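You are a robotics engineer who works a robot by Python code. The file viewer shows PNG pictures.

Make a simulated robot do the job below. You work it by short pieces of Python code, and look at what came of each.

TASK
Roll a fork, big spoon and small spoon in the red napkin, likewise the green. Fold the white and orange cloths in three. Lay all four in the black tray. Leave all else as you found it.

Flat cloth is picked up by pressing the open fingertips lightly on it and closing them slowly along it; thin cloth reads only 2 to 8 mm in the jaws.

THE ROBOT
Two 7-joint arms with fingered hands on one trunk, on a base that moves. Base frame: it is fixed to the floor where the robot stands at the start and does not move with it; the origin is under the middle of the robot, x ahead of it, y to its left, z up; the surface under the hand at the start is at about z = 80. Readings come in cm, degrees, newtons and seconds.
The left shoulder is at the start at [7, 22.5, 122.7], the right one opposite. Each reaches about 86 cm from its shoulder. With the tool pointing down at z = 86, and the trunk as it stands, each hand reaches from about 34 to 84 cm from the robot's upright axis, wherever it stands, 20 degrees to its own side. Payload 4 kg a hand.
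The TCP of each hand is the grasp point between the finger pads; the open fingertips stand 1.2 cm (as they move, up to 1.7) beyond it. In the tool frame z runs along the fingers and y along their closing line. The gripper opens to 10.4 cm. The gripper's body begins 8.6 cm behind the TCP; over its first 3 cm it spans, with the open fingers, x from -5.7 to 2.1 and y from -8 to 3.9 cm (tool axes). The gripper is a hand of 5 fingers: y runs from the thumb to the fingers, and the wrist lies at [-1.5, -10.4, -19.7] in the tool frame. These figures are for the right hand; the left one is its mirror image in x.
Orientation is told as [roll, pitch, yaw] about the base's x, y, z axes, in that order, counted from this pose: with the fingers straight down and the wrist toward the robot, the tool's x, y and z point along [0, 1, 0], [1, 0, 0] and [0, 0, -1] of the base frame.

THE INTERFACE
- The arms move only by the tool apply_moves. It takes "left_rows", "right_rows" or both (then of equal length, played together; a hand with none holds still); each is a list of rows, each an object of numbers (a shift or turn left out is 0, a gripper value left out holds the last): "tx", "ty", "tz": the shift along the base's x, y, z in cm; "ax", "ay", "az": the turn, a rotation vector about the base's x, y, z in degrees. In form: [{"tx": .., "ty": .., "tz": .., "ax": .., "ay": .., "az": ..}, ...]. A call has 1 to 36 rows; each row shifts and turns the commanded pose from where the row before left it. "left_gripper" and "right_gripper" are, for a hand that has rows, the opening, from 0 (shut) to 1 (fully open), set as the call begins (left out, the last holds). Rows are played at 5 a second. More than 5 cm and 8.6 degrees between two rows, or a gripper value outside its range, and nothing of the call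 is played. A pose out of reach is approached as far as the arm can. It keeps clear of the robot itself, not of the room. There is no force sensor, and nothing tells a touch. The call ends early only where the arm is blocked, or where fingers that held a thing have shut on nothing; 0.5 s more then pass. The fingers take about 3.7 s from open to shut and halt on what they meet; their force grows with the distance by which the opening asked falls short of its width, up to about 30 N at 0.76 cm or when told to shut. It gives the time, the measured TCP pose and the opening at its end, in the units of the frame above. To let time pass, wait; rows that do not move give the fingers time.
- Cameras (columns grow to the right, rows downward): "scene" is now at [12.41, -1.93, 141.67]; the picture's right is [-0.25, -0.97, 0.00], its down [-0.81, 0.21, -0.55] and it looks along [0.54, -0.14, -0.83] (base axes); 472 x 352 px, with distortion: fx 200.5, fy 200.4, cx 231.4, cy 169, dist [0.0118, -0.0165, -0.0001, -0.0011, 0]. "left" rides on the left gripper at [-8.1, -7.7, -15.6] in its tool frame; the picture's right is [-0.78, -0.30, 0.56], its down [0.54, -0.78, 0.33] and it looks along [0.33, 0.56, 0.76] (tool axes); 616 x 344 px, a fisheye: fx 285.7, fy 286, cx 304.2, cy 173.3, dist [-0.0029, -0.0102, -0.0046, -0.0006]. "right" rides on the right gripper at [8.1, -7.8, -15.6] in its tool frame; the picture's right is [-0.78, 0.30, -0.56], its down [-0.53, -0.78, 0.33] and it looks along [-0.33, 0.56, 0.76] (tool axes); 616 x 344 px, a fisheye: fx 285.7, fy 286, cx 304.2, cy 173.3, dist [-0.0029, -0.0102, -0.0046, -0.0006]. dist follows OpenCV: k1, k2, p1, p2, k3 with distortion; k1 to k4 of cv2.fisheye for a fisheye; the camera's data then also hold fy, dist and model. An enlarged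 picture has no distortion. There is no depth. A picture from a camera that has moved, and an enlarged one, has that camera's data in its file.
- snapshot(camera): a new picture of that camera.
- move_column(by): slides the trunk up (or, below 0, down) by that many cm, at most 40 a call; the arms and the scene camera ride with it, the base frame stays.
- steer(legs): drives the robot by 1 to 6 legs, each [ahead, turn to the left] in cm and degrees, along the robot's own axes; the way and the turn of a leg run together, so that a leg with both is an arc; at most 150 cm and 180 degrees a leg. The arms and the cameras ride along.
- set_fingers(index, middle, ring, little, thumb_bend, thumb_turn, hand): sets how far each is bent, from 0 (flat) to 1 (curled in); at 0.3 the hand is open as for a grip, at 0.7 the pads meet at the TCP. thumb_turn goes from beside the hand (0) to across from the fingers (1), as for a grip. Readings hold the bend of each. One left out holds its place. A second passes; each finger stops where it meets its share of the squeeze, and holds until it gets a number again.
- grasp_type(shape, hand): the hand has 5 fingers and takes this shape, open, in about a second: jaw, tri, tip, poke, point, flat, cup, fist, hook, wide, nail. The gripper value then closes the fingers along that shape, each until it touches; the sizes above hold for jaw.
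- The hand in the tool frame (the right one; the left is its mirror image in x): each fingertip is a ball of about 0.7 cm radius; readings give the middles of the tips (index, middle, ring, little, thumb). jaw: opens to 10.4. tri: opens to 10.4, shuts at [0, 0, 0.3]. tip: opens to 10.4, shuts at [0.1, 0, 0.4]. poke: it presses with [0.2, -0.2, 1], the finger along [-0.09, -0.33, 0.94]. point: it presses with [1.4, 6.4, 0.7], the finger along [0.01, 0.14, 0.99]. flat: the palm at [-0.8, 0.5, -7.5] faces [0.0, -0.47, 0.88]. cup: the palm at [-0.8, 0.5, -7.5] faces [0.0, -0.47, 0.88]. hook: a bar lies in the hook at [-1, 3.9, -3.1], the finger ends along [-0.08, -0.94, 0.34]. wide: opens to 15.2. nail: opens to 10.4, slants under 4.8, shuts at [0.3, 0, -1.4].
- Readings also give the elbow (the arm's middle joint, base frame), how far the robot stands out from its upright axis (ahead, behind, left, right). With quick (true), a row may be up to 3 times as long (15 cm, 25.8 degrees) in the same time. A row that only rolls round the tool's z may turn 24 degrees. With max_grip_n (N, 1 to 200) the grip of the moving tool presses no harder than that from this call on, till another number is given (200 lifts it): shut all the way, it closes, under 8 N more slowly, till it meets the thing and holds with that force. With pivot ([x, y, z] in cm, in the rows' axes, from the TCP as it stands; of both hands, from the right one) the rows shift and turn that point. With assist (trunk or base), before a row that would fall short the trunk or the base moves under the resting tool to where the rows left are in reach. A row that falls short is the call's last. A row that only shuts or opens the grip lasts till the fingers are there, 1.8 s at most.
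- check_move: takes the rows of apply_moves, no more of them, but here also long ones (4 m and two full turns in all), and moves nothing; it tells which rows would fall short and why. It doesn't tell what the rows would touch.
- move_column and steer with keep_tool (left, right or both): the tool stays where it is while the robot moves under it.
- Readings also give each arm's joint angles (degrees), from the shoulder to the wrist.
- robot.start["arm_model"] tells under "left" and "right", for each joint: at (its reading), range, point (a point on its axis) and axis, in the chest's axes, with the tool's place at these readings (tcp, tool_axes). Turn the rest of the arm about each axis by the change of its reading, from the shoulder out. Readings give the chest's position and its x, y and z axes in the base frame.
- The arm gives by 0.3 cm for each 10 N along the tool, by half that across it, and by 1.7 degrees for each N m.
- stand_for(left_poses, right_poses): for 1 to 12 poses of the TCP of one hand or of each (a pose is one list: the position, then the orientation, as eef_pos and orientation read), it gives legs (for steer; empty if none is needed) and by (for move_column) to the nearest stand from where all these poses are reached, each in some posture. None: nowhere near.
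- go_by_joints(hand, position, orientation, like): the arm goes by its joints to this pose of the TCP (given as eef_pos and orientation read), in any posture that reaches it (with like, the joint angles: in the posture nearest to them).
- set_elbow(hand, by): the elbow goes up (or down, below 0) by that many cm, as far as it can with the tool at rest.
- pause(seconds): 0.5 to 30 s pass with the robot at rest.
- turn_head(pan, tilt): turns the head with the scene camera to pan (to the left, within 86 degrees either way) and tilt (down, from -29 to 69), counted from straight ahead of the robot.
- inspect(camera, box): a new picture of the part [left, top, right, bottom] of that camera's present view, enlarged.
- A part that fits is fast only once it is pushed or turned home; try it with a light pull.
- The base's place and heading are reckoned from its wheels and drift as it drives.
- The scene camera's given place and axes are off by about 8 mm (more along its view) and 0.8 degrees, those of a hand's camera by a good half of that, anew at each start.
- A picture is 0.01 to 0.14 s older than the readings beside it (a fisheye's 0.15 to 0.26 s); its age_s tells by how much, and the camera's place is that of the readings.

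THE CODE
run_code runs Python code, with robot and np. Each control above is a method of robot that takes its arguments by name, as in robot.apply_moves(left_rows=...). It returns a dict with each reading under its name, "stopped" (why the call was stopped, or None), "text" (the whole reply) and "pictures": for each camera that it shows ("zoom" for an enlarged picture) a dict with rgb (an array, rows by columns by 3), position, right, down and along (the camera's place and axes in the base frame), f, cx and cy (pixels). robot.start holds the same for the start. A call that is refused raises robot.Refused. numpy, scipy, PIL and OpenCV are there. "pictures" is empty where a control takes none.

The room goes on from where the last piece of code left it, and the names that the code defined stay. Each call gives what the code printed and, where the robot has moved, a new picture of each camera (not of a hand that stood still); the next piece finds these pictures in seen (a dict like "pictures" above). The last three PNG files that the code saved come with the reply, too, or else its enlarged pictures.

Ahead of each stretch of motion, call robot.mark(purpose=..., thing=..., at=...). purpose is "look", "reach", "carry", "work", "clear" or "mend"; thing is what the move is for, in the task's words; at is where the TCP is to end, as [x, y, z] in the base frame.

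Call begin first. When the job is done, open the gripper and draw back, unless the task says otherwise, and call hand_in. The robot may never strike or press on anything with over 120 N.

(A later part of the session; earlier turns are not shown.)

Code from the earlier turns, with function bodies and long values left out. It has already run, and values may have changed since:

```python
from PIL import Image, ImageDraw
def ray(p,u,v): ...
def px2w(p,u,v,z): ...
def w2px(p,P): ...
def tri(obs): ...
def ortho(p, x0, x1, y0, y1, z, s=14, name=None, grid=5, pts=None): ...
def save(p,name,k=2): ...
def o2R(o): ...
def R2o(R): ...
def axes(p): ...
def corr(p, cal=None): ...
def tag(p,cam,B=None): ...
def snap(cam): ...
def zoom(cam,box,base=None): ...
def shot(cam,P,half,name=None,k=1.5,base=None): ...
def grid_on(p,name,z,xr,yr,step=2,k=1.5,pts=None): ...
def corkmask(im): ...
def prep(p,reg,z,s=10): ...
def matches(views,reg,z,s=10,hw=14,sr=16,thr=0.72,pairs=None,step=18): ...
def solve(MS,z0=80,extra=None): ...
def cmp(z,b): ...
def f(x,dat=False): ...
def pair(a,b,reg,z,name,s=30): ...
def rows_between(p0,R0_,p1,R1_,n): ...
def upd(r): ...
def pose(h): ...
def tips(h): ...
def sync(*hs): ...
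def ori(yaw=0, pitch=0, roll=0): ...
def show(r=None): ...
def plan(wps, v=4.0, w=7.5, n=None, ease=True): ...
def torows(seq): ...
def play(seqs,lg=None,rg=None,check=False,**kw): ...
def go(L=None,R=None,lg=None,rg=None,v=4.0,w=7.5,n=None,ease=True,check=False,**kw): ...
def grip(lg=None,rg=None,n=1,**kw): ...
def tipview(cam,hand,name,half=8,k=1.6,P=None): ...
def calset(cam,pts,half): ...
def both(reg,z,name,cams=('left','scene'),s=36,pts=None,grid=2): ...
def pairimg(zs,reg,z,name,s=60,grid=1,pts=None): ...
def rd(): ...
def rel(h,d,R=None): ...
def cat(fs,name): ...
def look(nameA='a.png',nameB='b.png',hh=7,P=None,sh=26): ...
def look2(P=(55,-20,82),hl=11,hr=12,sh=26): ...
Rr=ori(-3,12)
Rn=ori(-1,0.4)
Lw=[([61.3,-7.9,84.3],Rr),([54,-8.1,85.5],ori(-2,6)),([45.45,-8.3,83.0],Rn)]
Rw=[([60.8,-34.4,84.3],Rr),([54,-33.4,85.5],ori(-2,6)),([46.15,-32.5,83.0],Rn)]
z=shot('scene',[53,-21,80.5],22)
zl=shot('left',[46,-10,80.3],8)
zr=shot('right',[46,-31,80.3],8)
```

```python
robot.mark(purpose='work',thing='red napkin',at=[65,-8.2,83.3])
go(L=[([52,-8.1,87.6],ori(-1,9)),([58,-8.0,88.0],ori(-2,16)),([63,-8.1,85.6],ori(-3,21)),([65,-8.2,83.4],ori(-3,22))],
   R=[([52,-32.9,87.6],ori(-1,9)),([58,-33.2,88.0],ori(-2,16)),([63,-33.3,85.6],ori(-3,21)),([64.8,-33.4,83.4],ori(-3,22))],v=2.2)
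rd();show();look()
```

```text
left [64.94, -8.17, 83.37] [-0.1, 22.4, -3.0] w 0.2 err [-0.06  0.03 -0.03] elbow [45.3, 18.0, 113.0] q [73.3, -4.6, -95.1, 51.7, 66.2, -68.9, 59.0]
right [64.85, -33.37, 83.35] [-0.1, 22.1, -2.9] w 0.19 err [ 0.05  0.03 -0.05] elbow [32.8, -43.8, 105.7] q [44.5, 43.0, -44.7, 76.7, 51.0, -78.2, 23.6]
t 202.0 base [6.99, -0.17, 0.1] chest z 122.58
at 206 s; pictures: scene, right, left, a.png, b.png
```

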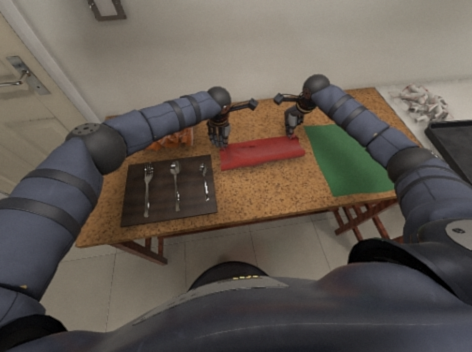

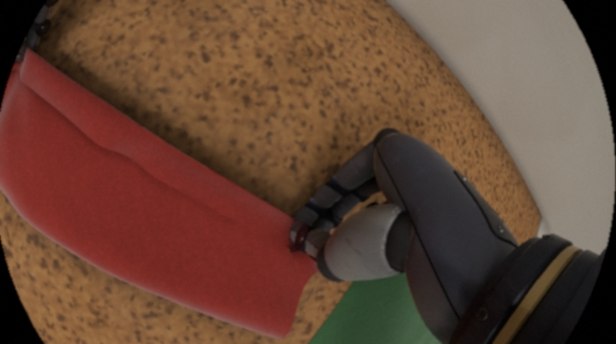

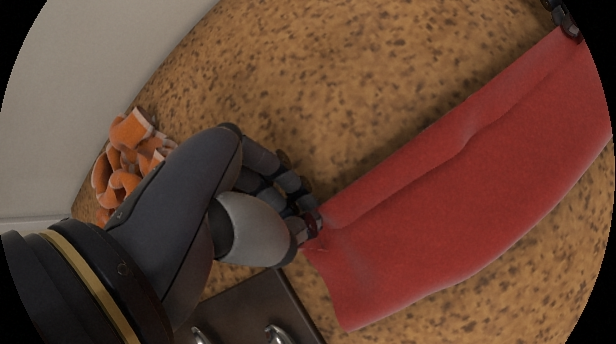

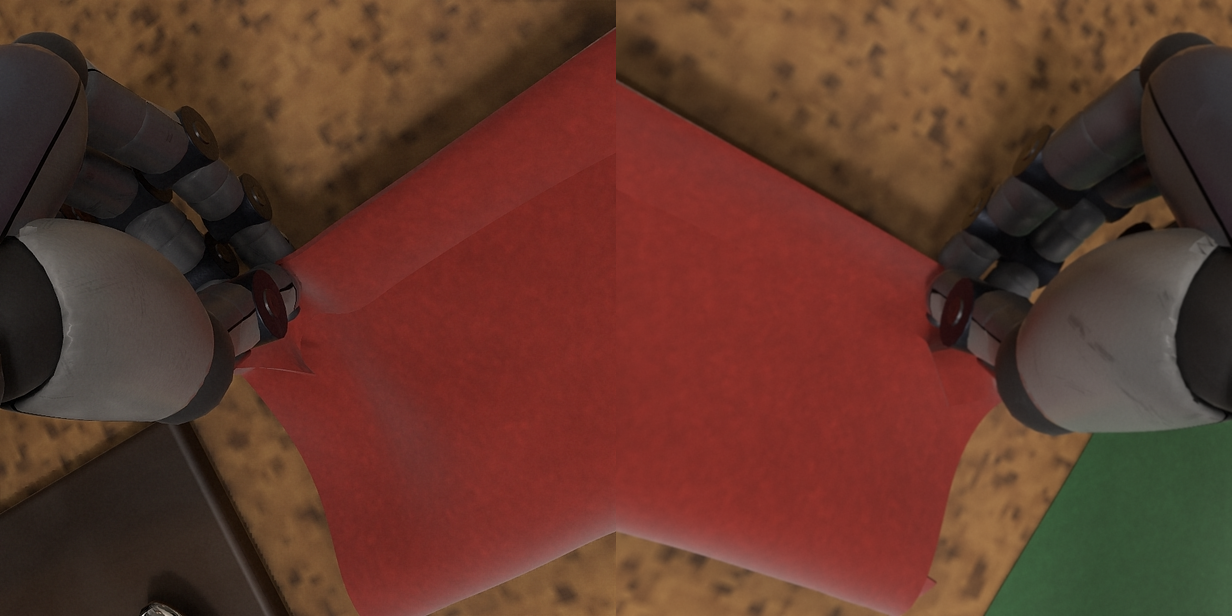

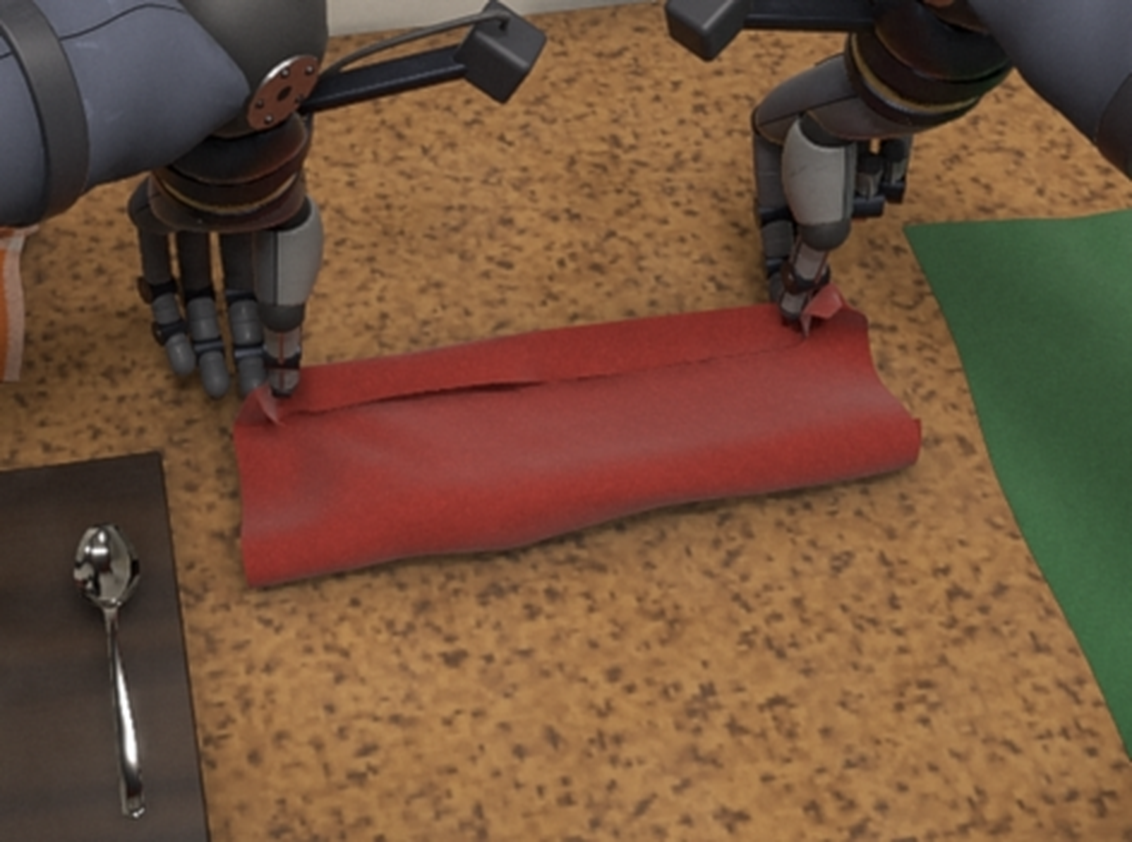

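```python
z=shot('scene',[60,-21,80.5],20)
ortho(z,50,72,-42,0,81.0,s=28,name='a.png',grid=2,pts=list(tips('left'))+list(tips('right')))
zl=shot('left',[58,-18,81],11);zr=shot('right',[58,-24,81],11)
ortho(zl,50,68,-36,-4,81.2,s=22,name='l.png',grid=2);ortho(zr,50,68,-38,-6,81.2,s=22,name='r.png',grid=2)
cat(['l.png','r.png'],'b.png');Image.open('a.png').save('c.png')
```

```text
at 213 s; pictures: r.png, b.png, c.png
```

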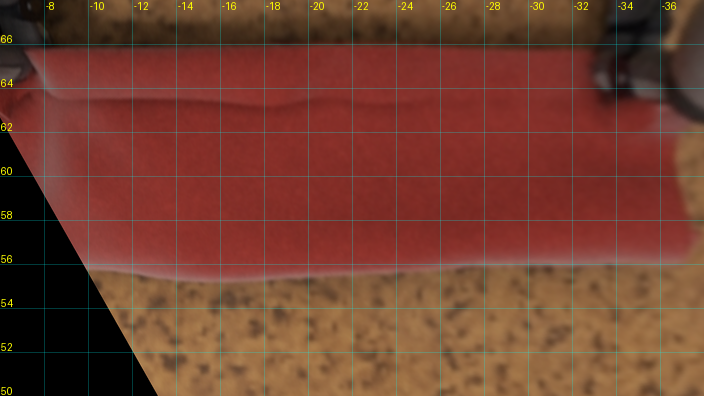

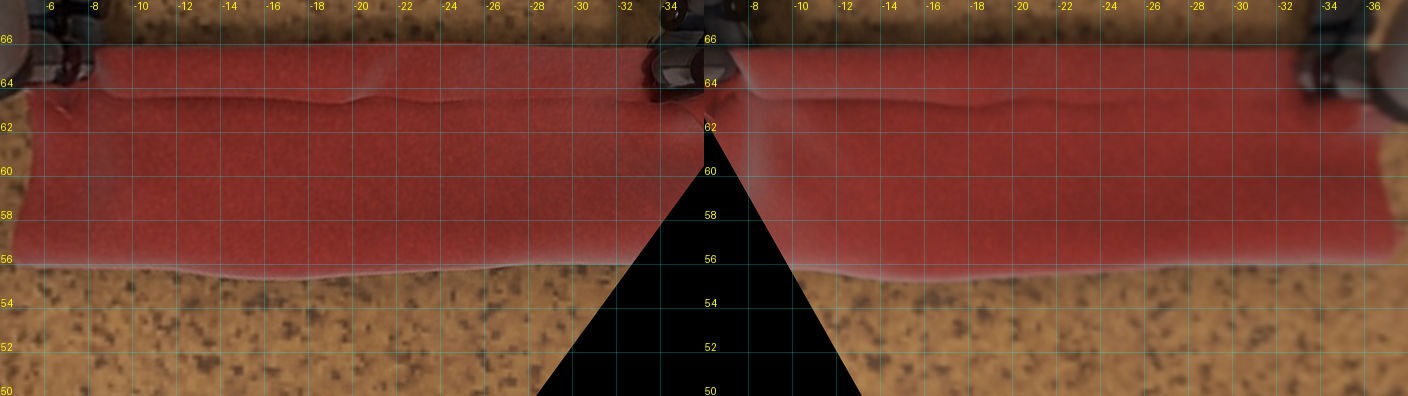

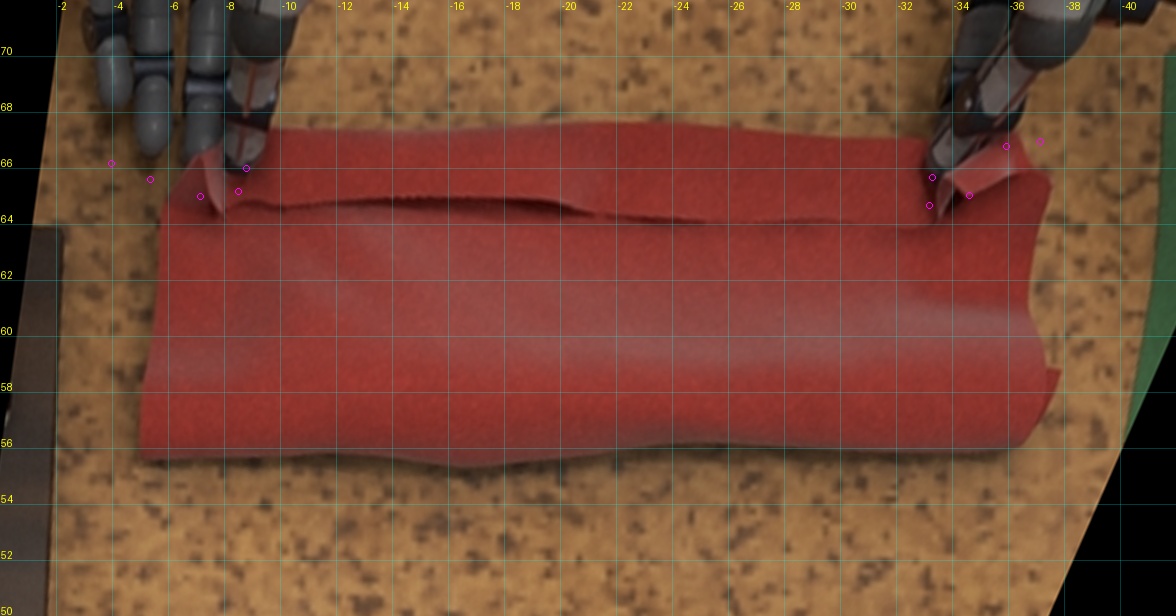

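```python
Rr=ori(-3,22)
robot.mark(purpose='work',thing='red napkin',at=[66.0,-8.2,81.8])
go(L=[([66.0,-8.2,81.8],Rr)],R=[([65.8,-33.4,81.8],Rr)],v=1.0)
robot.mark(purpose='clear',thing='red napkin',at=[66.8,-8.2,85])
go(L=[([67.0,-8.2,81.9],Rr)],R=[([66.8,-33.4,81.9],Rr)],lg=0.17,rg=0.17,n=3)
go(L=[([67.2,-8.0,84.0],ori(-3,18)),([63.5,-7.6,85.8],ori(-3,8))],R=[([67.0,-33.6,84.0],ori(-3,18)),([63.3,-34.0,85.8],ori(-3,8))],lg=0.33,rg=0.33,v=2.2)
rd();show();look()
z=shot('scene',[60,-21,80.5],20)
ortho(z,50,72,-42,0,81.0,s=28,name='c.png',grid=2,pts=list(tips('left'))+list(tips('right')))
```

```text
left [63.36, -7.58, 85.85] [-0.2, 8.5, -2.9] w 3.42 err [-0.14  0.02  0.05] elbow [45.7, 23.0, 113.3] q [74.1, 4.0, -96.5, 76.0, 47.8, -71.2, 78.6]
right [63.3, -34.01, 85.82] [-0.4, 8.1, -3.0] w 3.37 err [ 0.   -0.01  0.02] elbow [27.4, -47.9, 106.2] q [34.7, 53.0, -40.6, 95.4, 44.7, -68.5, 33.3]
t 218.0 base [6.99, -0.17, 0.1] chest z 122.56
at 218 s; pictures: scene, right, left, a.png, b.png, c.png
```

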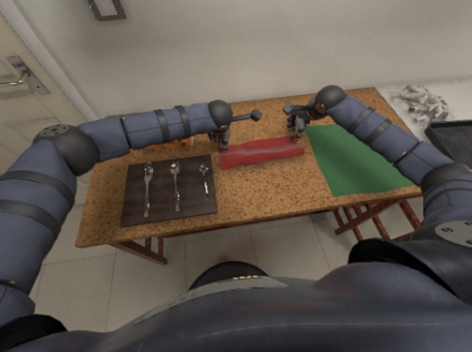

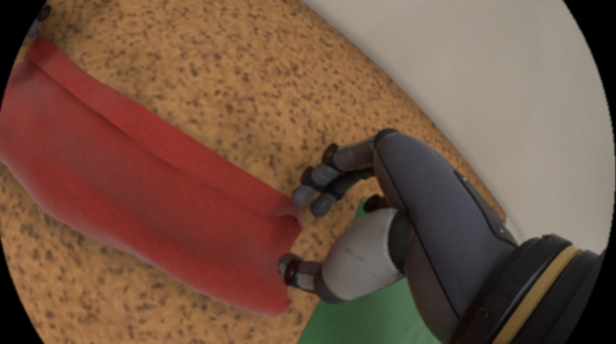

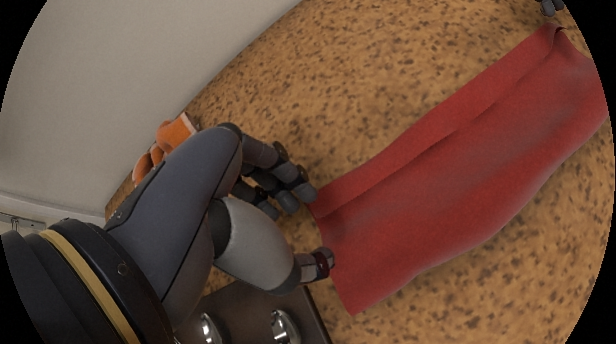

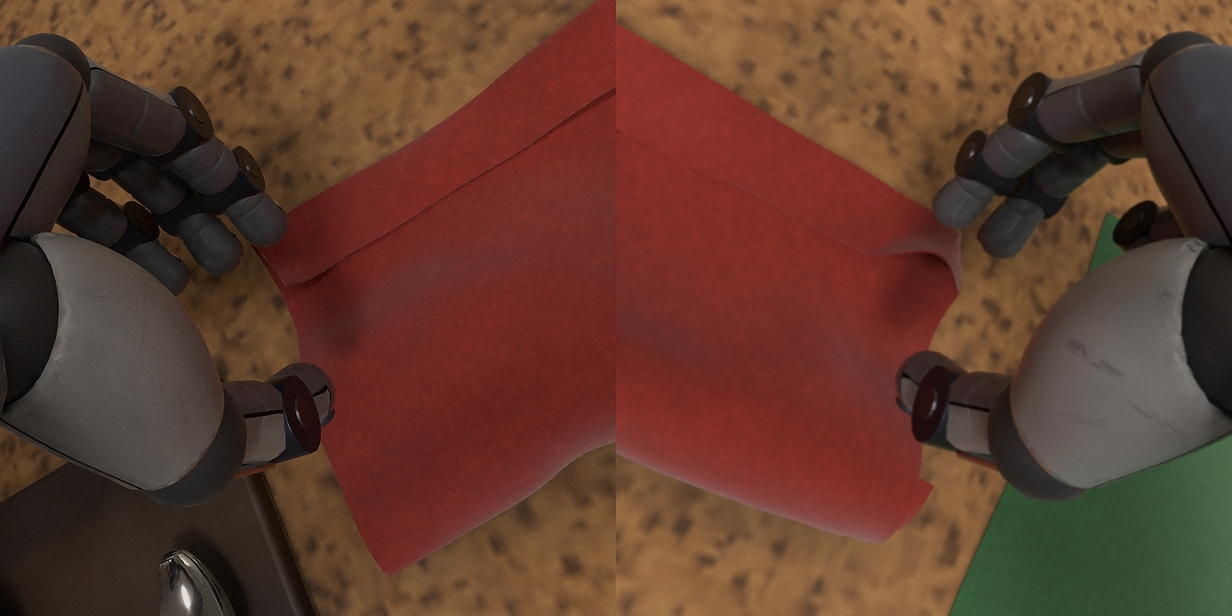

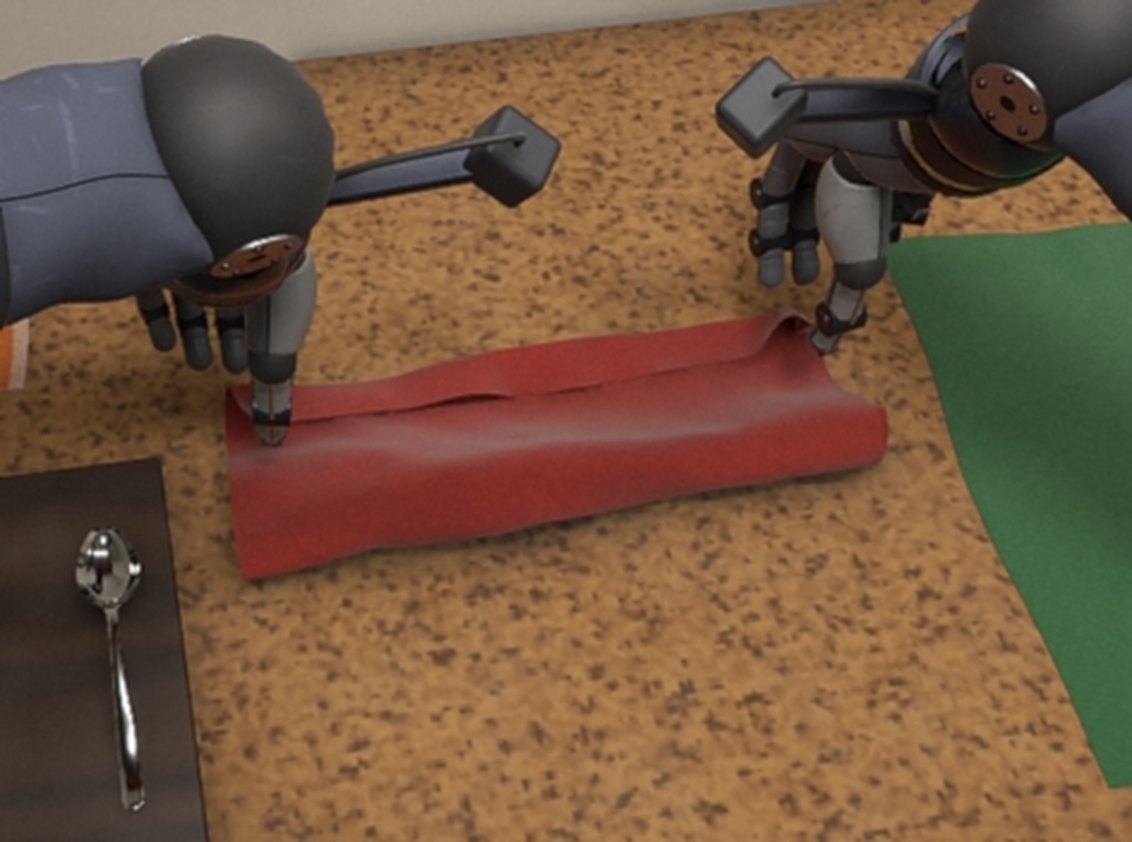

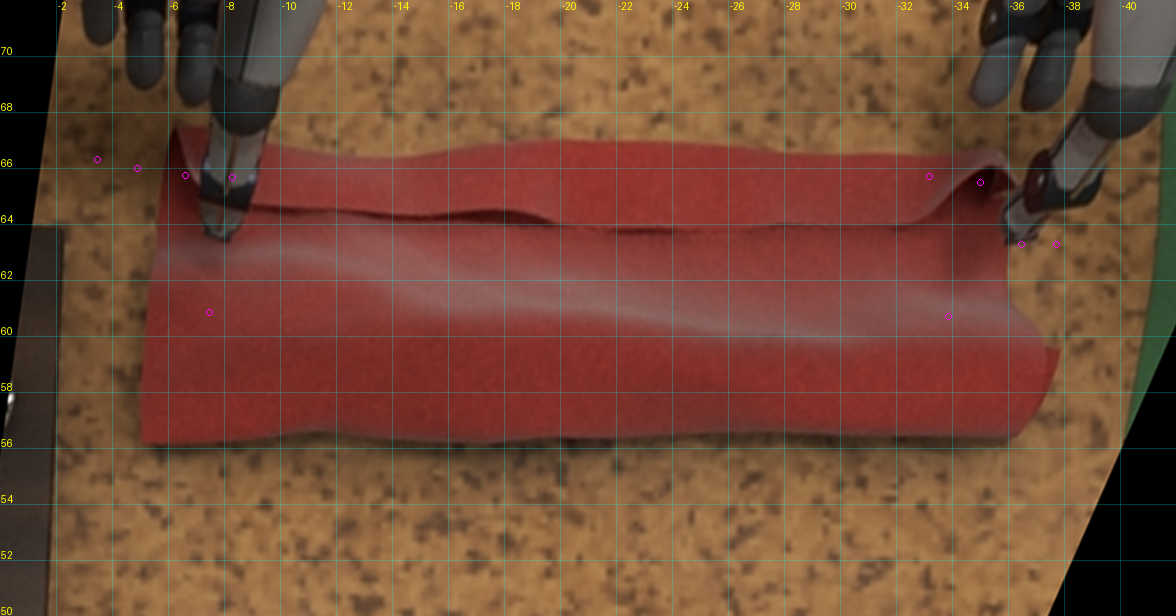

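```python
Rp=ori(-3,8)
robot.mark(purpose='reach',thing='red napkin',at=[60.9,-7.8,81.2])
go(L=[([61.1,-7.8,83.6],Rp),([60.9,-7.8,81.2],Rp)],R=[([60.8,-33.9,83.6],Rp),([60.6,-33.9,81.2],Rp)],v=1.5)
rd();show();look()
go(L=[([61,-7.8,86.5],Rp),([70,-8,86],ori(-3,0)),([78,-8.3,82.5],ori(-3,-8))],R=[([61,-33.9,86.5],Rp),([70,-34.2,86],ori(-3,0)),([77.7,-34.5,82.5],ori(-3,-8))],check=True)
```

```text
left [60.85, -7.83, 81.55] [-0.3, 8.1, -2.9] w 3.45 err [-0.05 -0.03  0.35] elbow [44.8, 22.9, 110.6] q [69.3, 3.7, -98.8, 77.0, 42.1, -69.9, 82.9]
right [60.58, -33.91, 81.55] [-0.5, 7.9, -3.0] w 3.42 err [-0.02 -0.01  0.35] elbow [25.1, -48.4, 105.3] q [27.8, 54.2, -41.1, 97.0, 40.8, -62.9, 36.5]
t 219.5 base [7.0, -0.17, 0.1] chest z 122.57
7 rows: every row is in reach
left fingertips at the last pose, as now bent (base frame): [[80.3, -9.0, 82.4], [80.5, -7.3, 82.4], [80.6, -5.6, 82.8], [80.6, -4.1, 84.0], [75.5, -8.1, 81.9]]
right fingertips at the last pose, as now bent (base frame): [[80.3, -33.7, 82.4], [80.2, -35.5, 82.4], [76.2, -36.9, 87.9], [75.9, -38.1, 88.5], [75.4, -34.3, 81.9]]
at 220 s; pictures: scene, right, left, a.png, b.png
```

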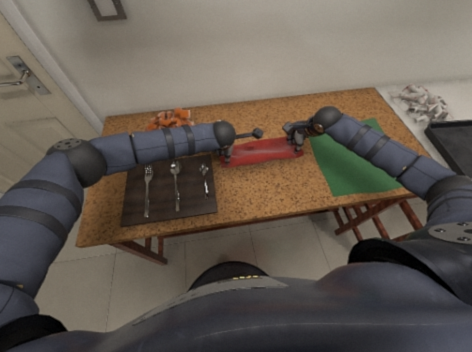

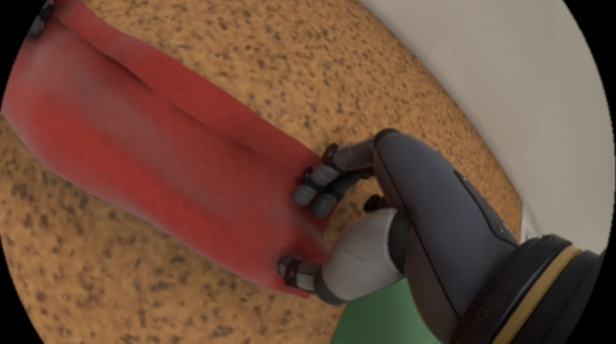

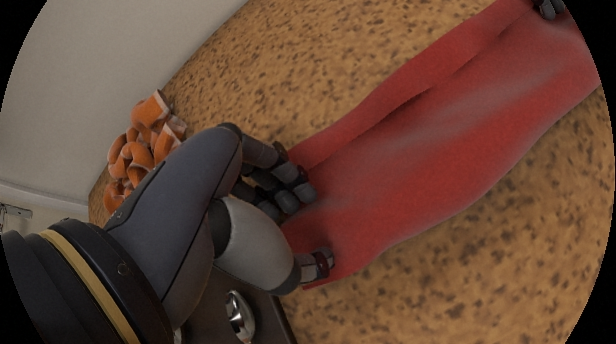

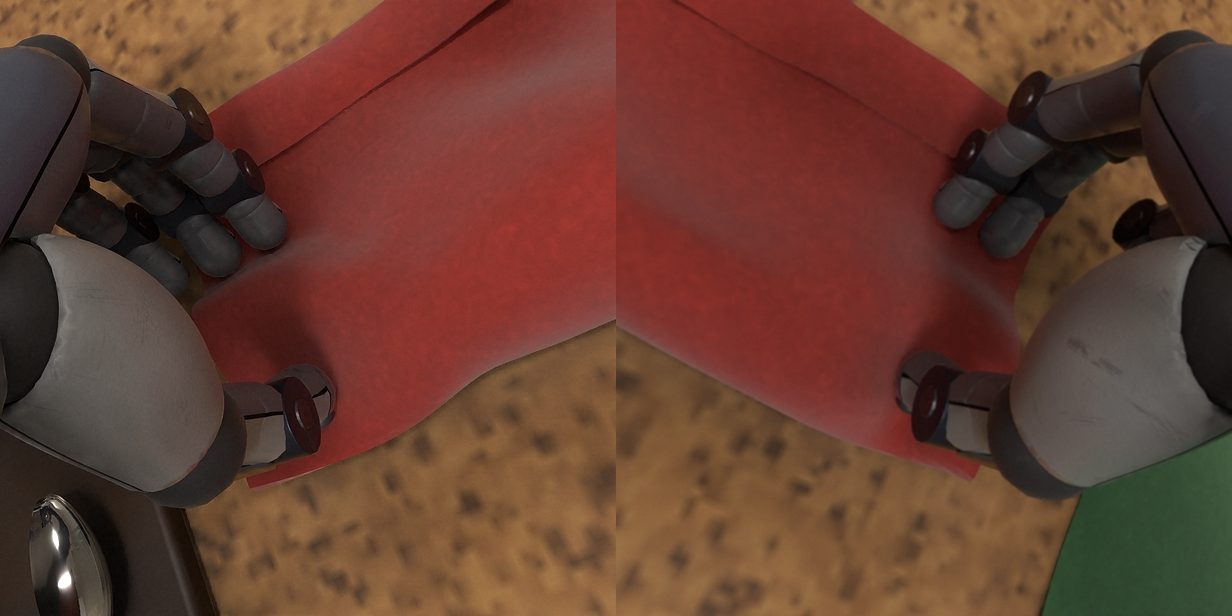

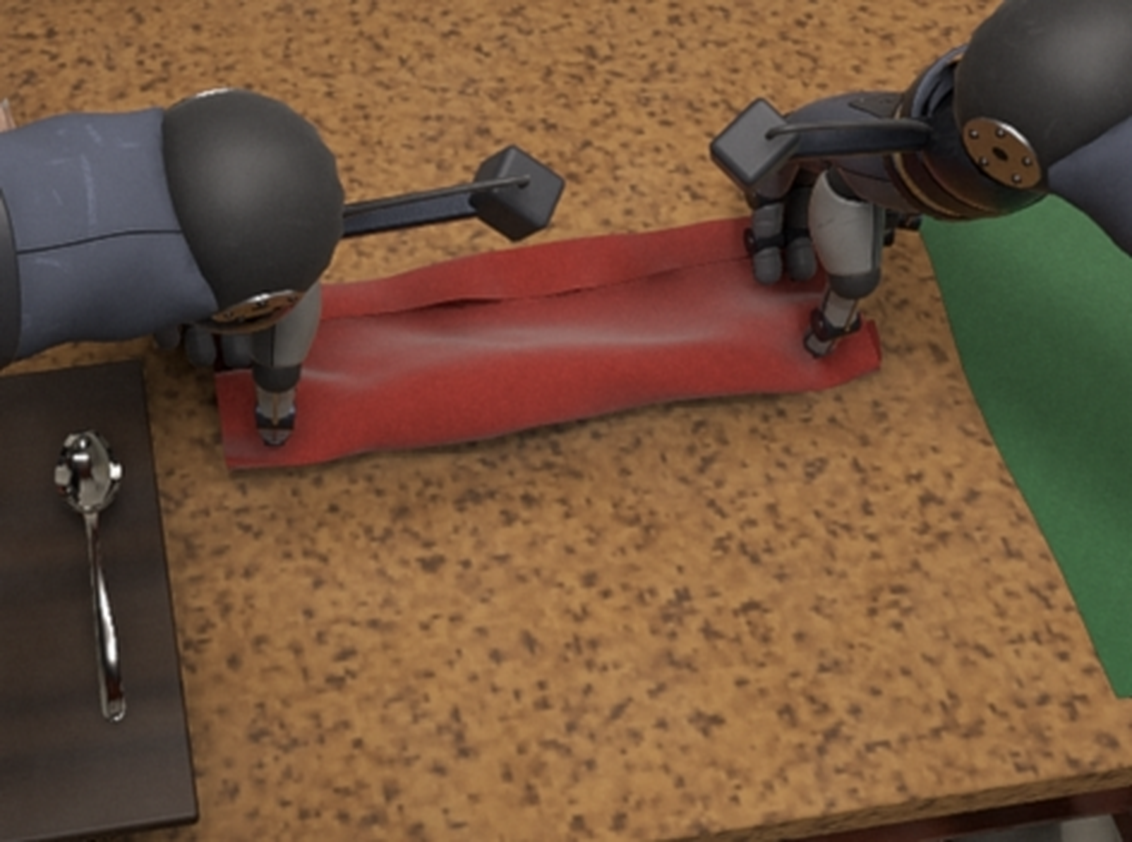

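```python
robot.mark(purpose='work',thing='red napkin',at=[60.5,-7.7,84.5])
grip(0,0,max_grip_n=25)
show()
go(L=[([60.3,-7.6,84.5],Rp)],R=[([60.0,-34.1,84.5],Rp)],v=1.2)
rd();show();look()
```

```text
left [60.71, -7.85, 81.42] [0.1, 8.2, -2.9] w 0.0 err [-0.19 -0.05  0.22] elbow [44.8, 22.7, 110.5] q [69.2, 3.5, -98.9, 76.9, 42.0, -70.3, 83.0]
right [60.59, -33.93, 81.44] [-0.4, 7.9, -3.0] w 0.0 err [-0.01 -0.03  0.24] elbow [25.1, -48.4, 105.2] q [27.8, 54.1, -41.1, 96.9, 40.9, -62.8, 36.4]
t 222.3 base [6.99, -0.17, 0.1] chest z 122.55
left [60.16, -7.62, 84.6] [0.2, 8.2, -2.8] w 0.0 err [-0.14 -0.02  0.1 ] elbow [45.4, 23.7, 112.29] q [72.4, 5.1, -97.9, 82.2, 44.3, -73.9, 84.0]
right [59.97, -34.11, 84.59] [-0.4, 8.1, -3.0] w 0.0 err [-0.03 -0.01  0.09] elbow [24.8, -49.4, 106.6] q [28.7, 57.0, -39.5, 101.5, 43.5, -66.4, 37.1]
t 223.9 base [6.99, -0.17, 0.1] chest z 122.54
at 226 s; pictures: scene, right, left, a.png, b.png
```

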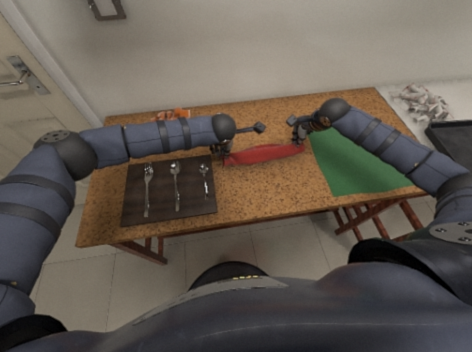

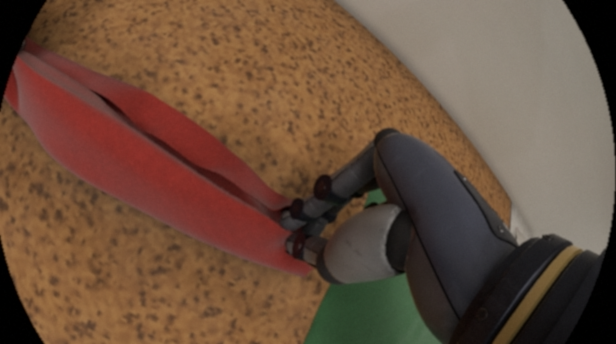

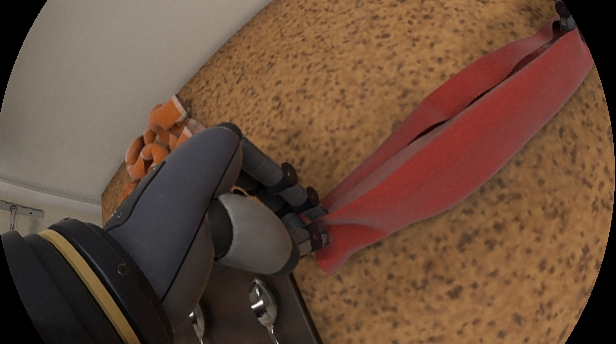

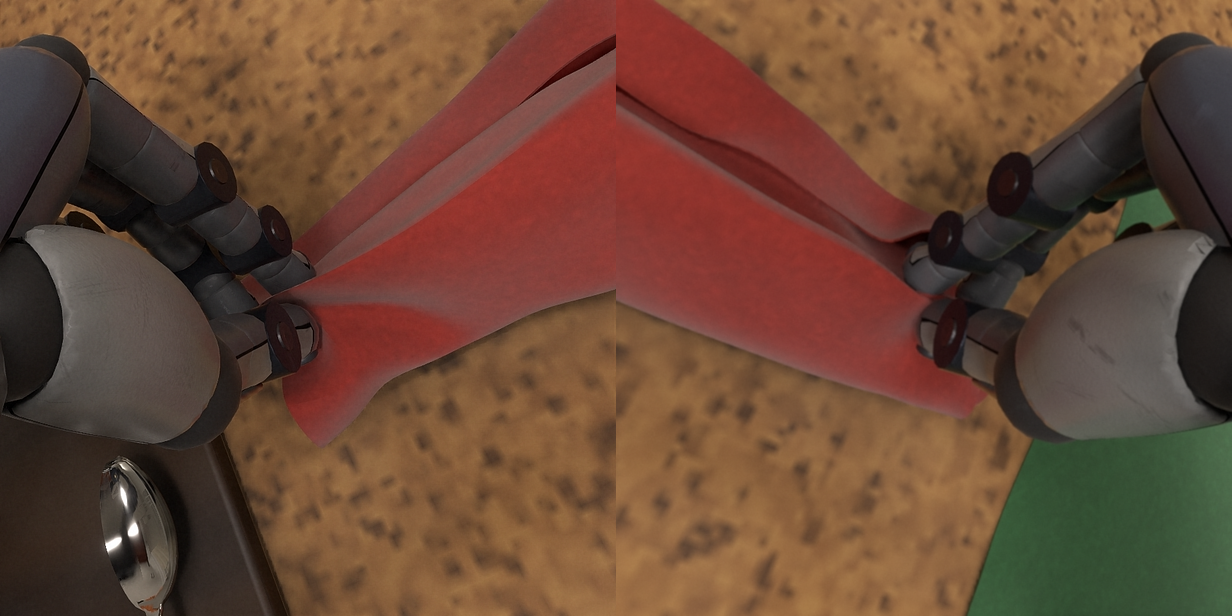

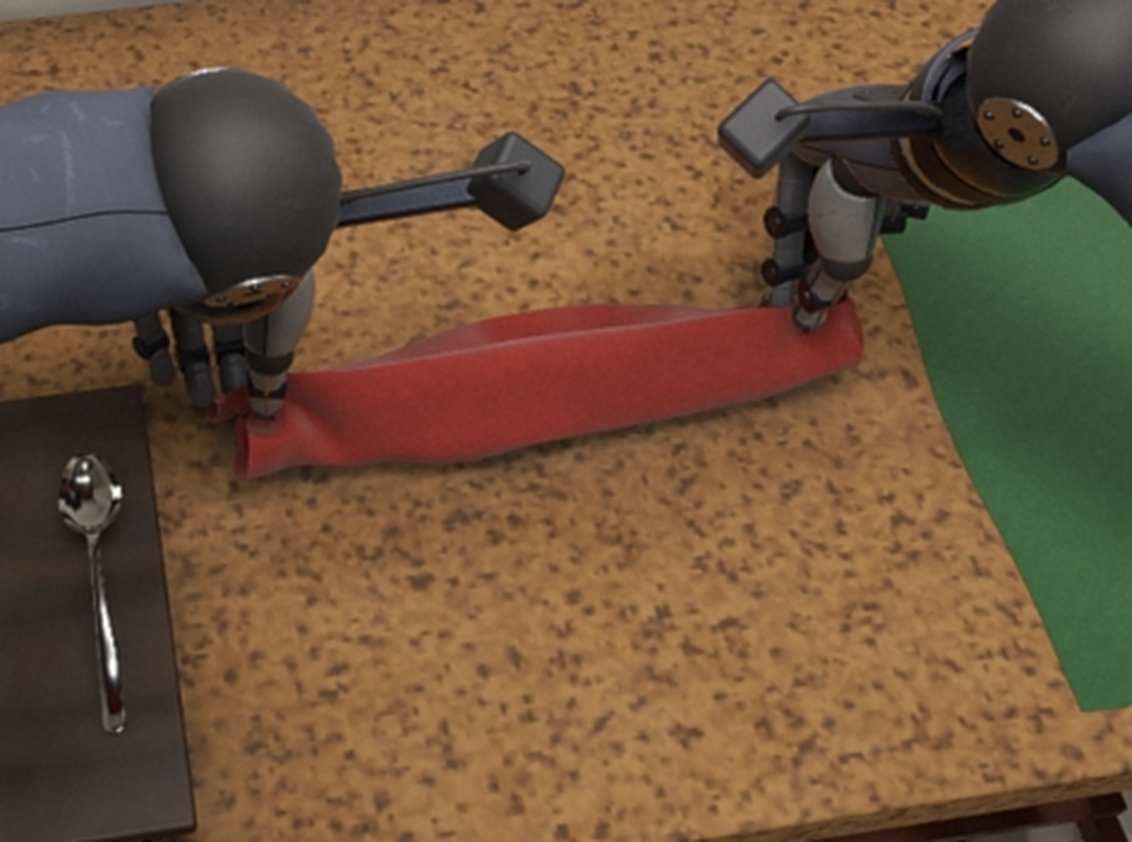

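```python
go(L=[([60.6,-7.6,87.0],Rp)],R=[([60.3,-34.1,87.0],Rp)],v=1.2)
rd();show();look()
z=shot('scene',[60,-21,80.5],20)
zl=shot('left',[60,-19,83],11);zr=shot('right',[60,-23,83],11)
cat([zl['rgb'],zr['rgb']],'c.png')
```

```text
left [60.5, -7.63, 87.05] [0.2, 8.2, -2.8] w 0.0 err [-0.1  -0.03  0.05] elbow [45.8, 23.9, 113.4] q [74.4, 5.6, -96.0, 83.7, 46.2, -76.0, 82.8]
right [60.3, -34.13, 86.96] [-0.4, 8.1, -3.0] w 0.0 err [ 0.   -0.03 -0.04] elbow [25.2, -49.6, 107.3] q [30.8, 57.6, -38.5, 102.9, 45.4, -69.5, 36.7]
t 227.1 base [6.99, -0.17, 0.1] chest z 122.54
Traceback (most recent call last):
  File "code81", line 5, in <module>
    cat([zl['rgb'],zr['rgb']],'c.png')
    ~~~^^^^^^^^^^^^^^^^^^^^^^^^^^^^^^^
  File "code41", line 4, in cat
    ims=[Image.open(f) if isinstance(f,str) else f for f in fs];I=Image.new('RGB',(sum(i.width for i in ims),max(i.height for i in ims)));x=0
                                                                                   ~~~^^^^^^^^^^^^^^^^^^^^^^
  File "code41", line 4, in <genexpr>
    ims=[Image.open(f) if isinstance(f,str) else f for f in fs];I=Image.new('RGB',(sum(i.width for i in ims),max(i.height for i in ims)));x=0
                                                                                       ^^^^^^^
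AttributeError: 'numpy.ndarray' object has no attribute 'width'
at 227 s; pictures: scene, right, left, a.png, b.png
```

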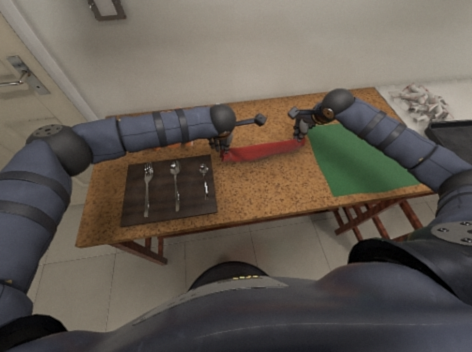

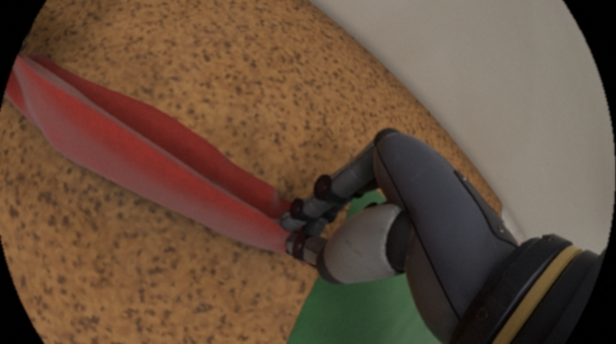

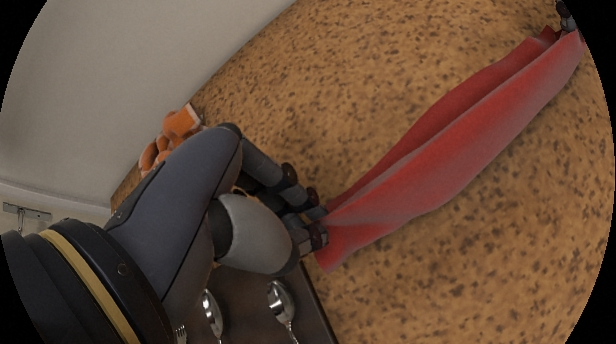

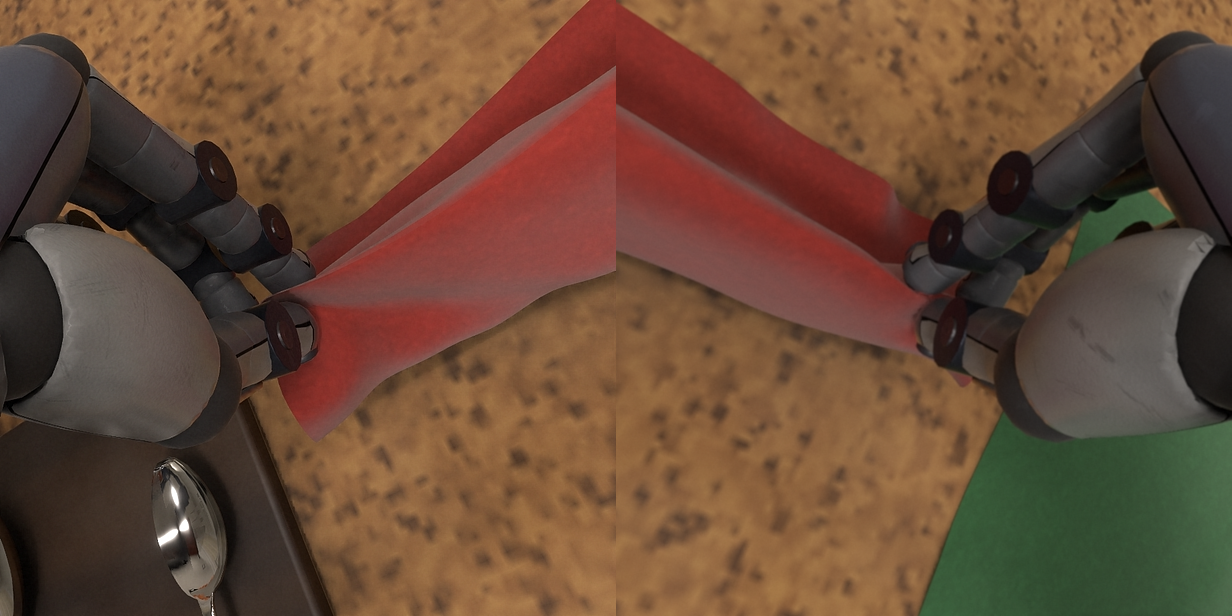

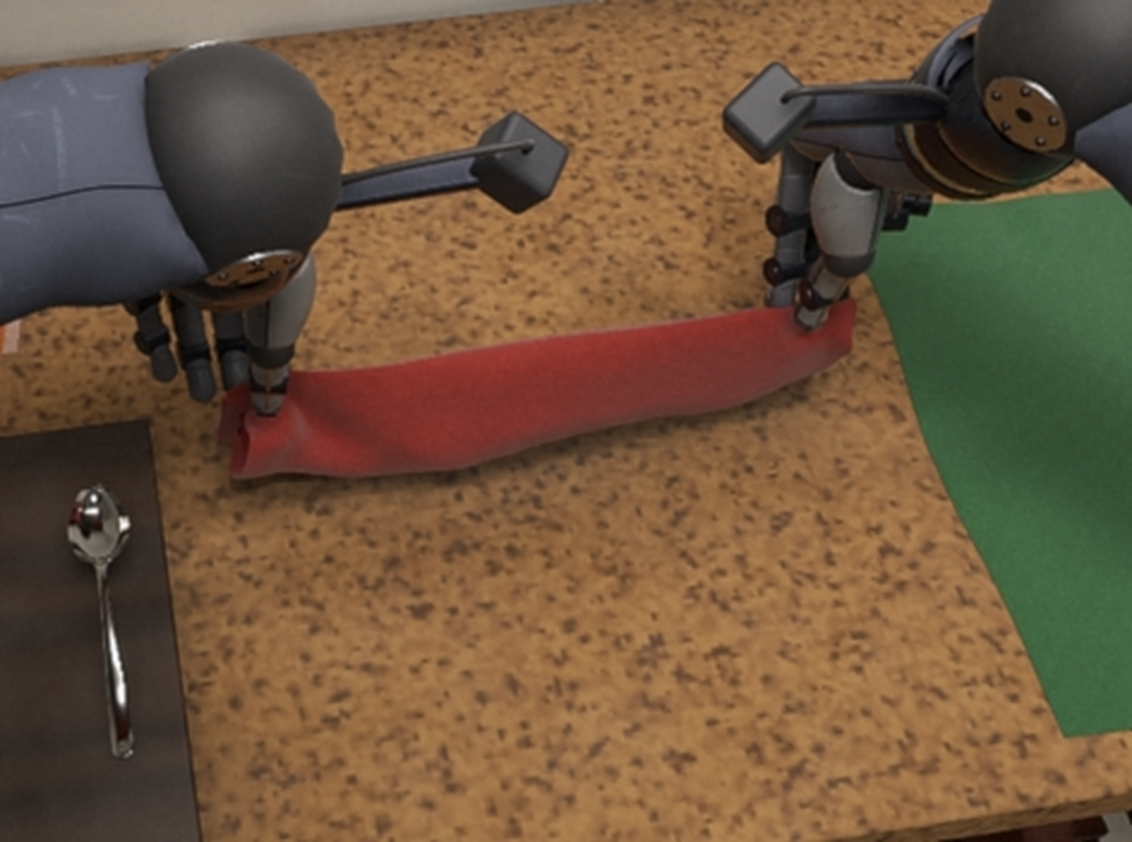

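```python
robot.mark(purpose='work',thing='red napkin',at=[64,-7.7,90.5])
go(L=[([61.2,-7.6,89.3],ori(-3,7)),([64,-7.7,90.5],ori(-3,5))],R=[([60.9,-34.1,89.3],ori(-3,7)),([63.7,-34.2,90.5],ori(-3,5))],v=1.3)
rd();show();look()
```

```text
left [63.89, -7.74, 90.51] [-0.2, 5.6, -2.9] w 0.0 err [-0.11 -0.04  0.01] elbow [46.3, 23.6, 115.5] q [77.9, 5.1, -94.4, 80.5, 47.8, -75.1, 79.6]
right [63.79, -34.17, 90.43] [-0.3, 5.2, -2.9] w 0.0 err [ 0.09  0.03 -0.07] elbow [27.4, -48.7, 107.5] q [36.4, 55.0, -37.7, 99.8, 45.8, -71.6, 33.9]
t 228.7 base [6.99, -0.17, 0.1] chest z 122.57
at 230 s; pictures: scene, right, left, a.png, b.png
```

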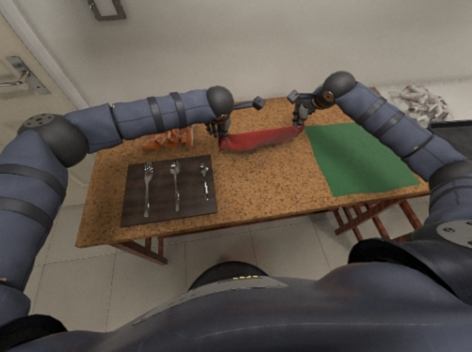

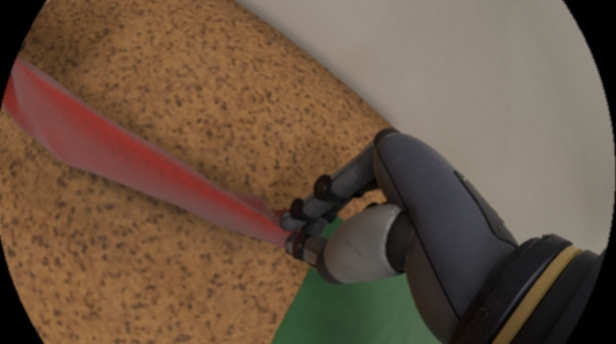

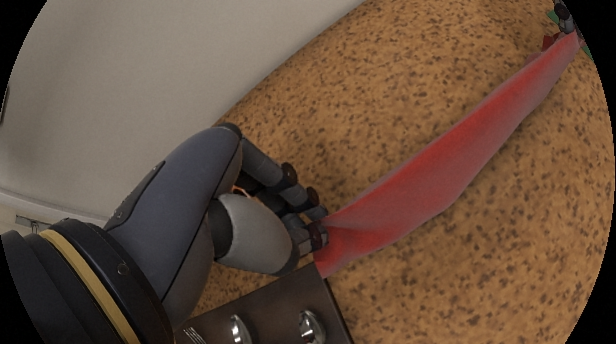

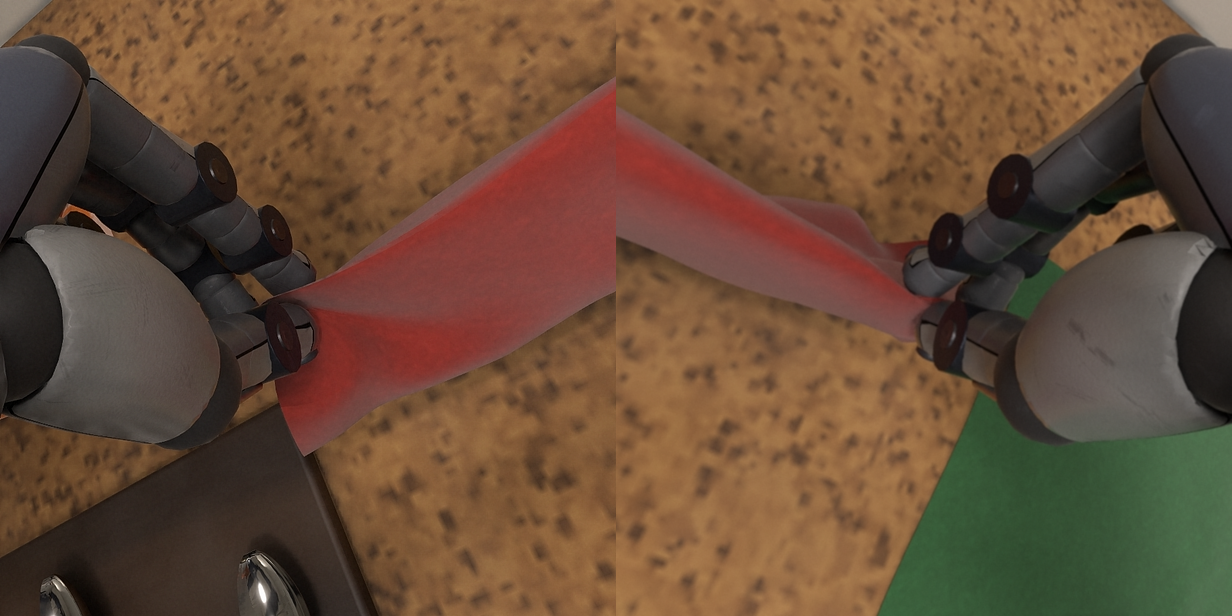

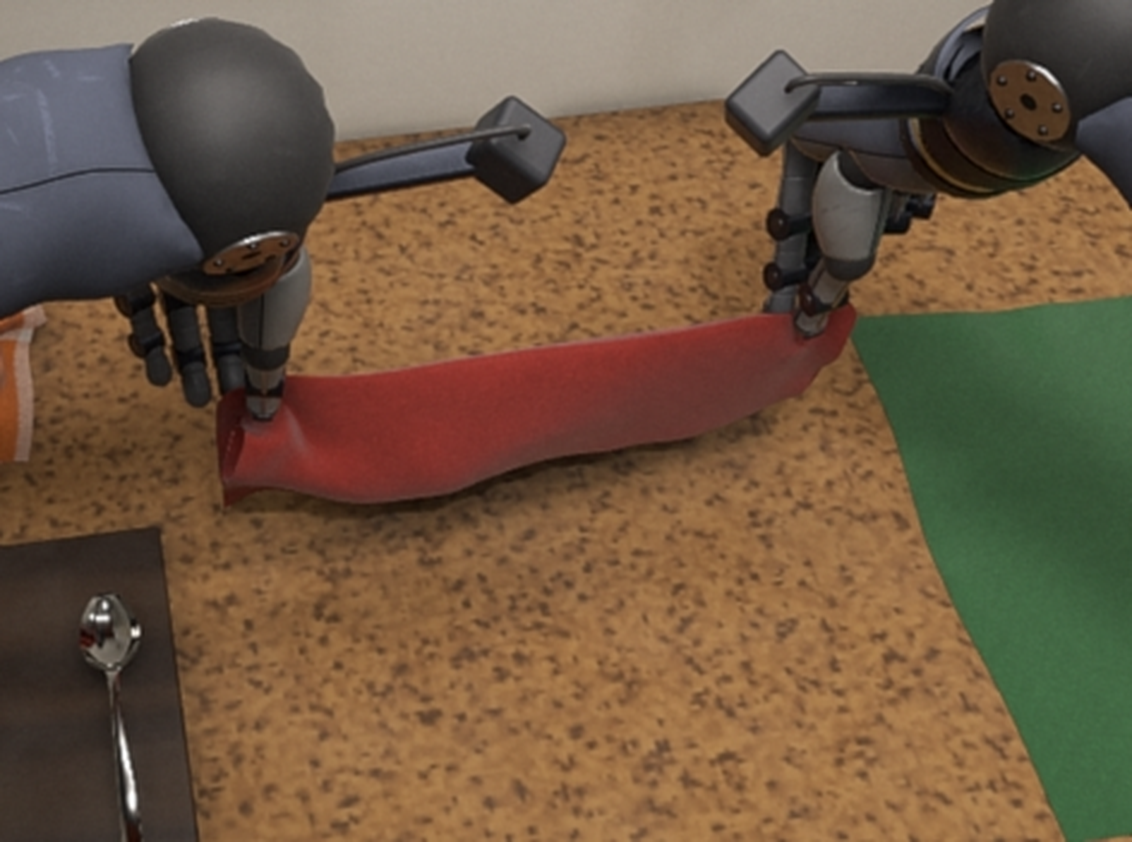

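```python
Lw=[([68,-7.9,89.0],ori(-3,4)),([73,-8.1,86.2],ori(-3,1)),([77,-8.3,83.4],ori(-3,-2)),([78.5,-8.4,82.2],ori(-3,-3))]
Rw=[([67.7,-34.4,89.0],ori(-3,4)),([72.6,-34.6,86.2],ori(-3,1)),([76.4,-34.8,83.4],ori(-3,-2)),([77.8,-34.9,82.2],ori(-3,-3))]
t=robot.check_move(left_rows=torows(plan({'left':Lw},1.8)['left']),right_rows=torows(plan({'right':Rw},1.8,n=len(plan({'left':Lw},1.8)['left'])-1)['right']))['text'];print(t[:300])
if 'every row is in reach' in t:
    robot.mark(purpose='work',thing='red napkin',at=[78.5,-8.4,82.2])
    go(L=Lw,R=Rw,v=1.8)
    rd();show();look()
```

```text
every row is in reach
left fingertips at the last pose, as now bent (base frame): [[79.1, -9.2, 81.7], [78.8, -7.3, 81.9], [78.5, -5.7, 82.1], [78.8, -4.1, 83.4], [77.6, -8.5, 81.9]]
right fingertips at the last pose, as now bent (base frame): [[78.1, -33.9, 81.8], [78.4, -35.7, 81.7], [76.9, -37.3,
left [78.23, -8.41, 82.34] [-0.1, -2.3, -3.0] w 0.0 err [-0.27 -0.01  0.14] elbow [42.4, 9.8, 111.4] q [68.4, -19.4, -89.7, 15.7, 45.7, -42.7, 51.5]
right [77.88, -34.92, 82.17] [-0.4, -2.9, -2.8] w 0.0 err [ 0.08 -0.02 -0.03] elbow [35.8, -39.8, 104.6] q [47.1, 34.3, -42.8, 58.0, 39.4, -47.9, 18.0]
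t 232.2 base [6.99, -0.17, 0.1] chest z 122.57
at 237 s; pictures: scene, right, left, a.png, b.png
```

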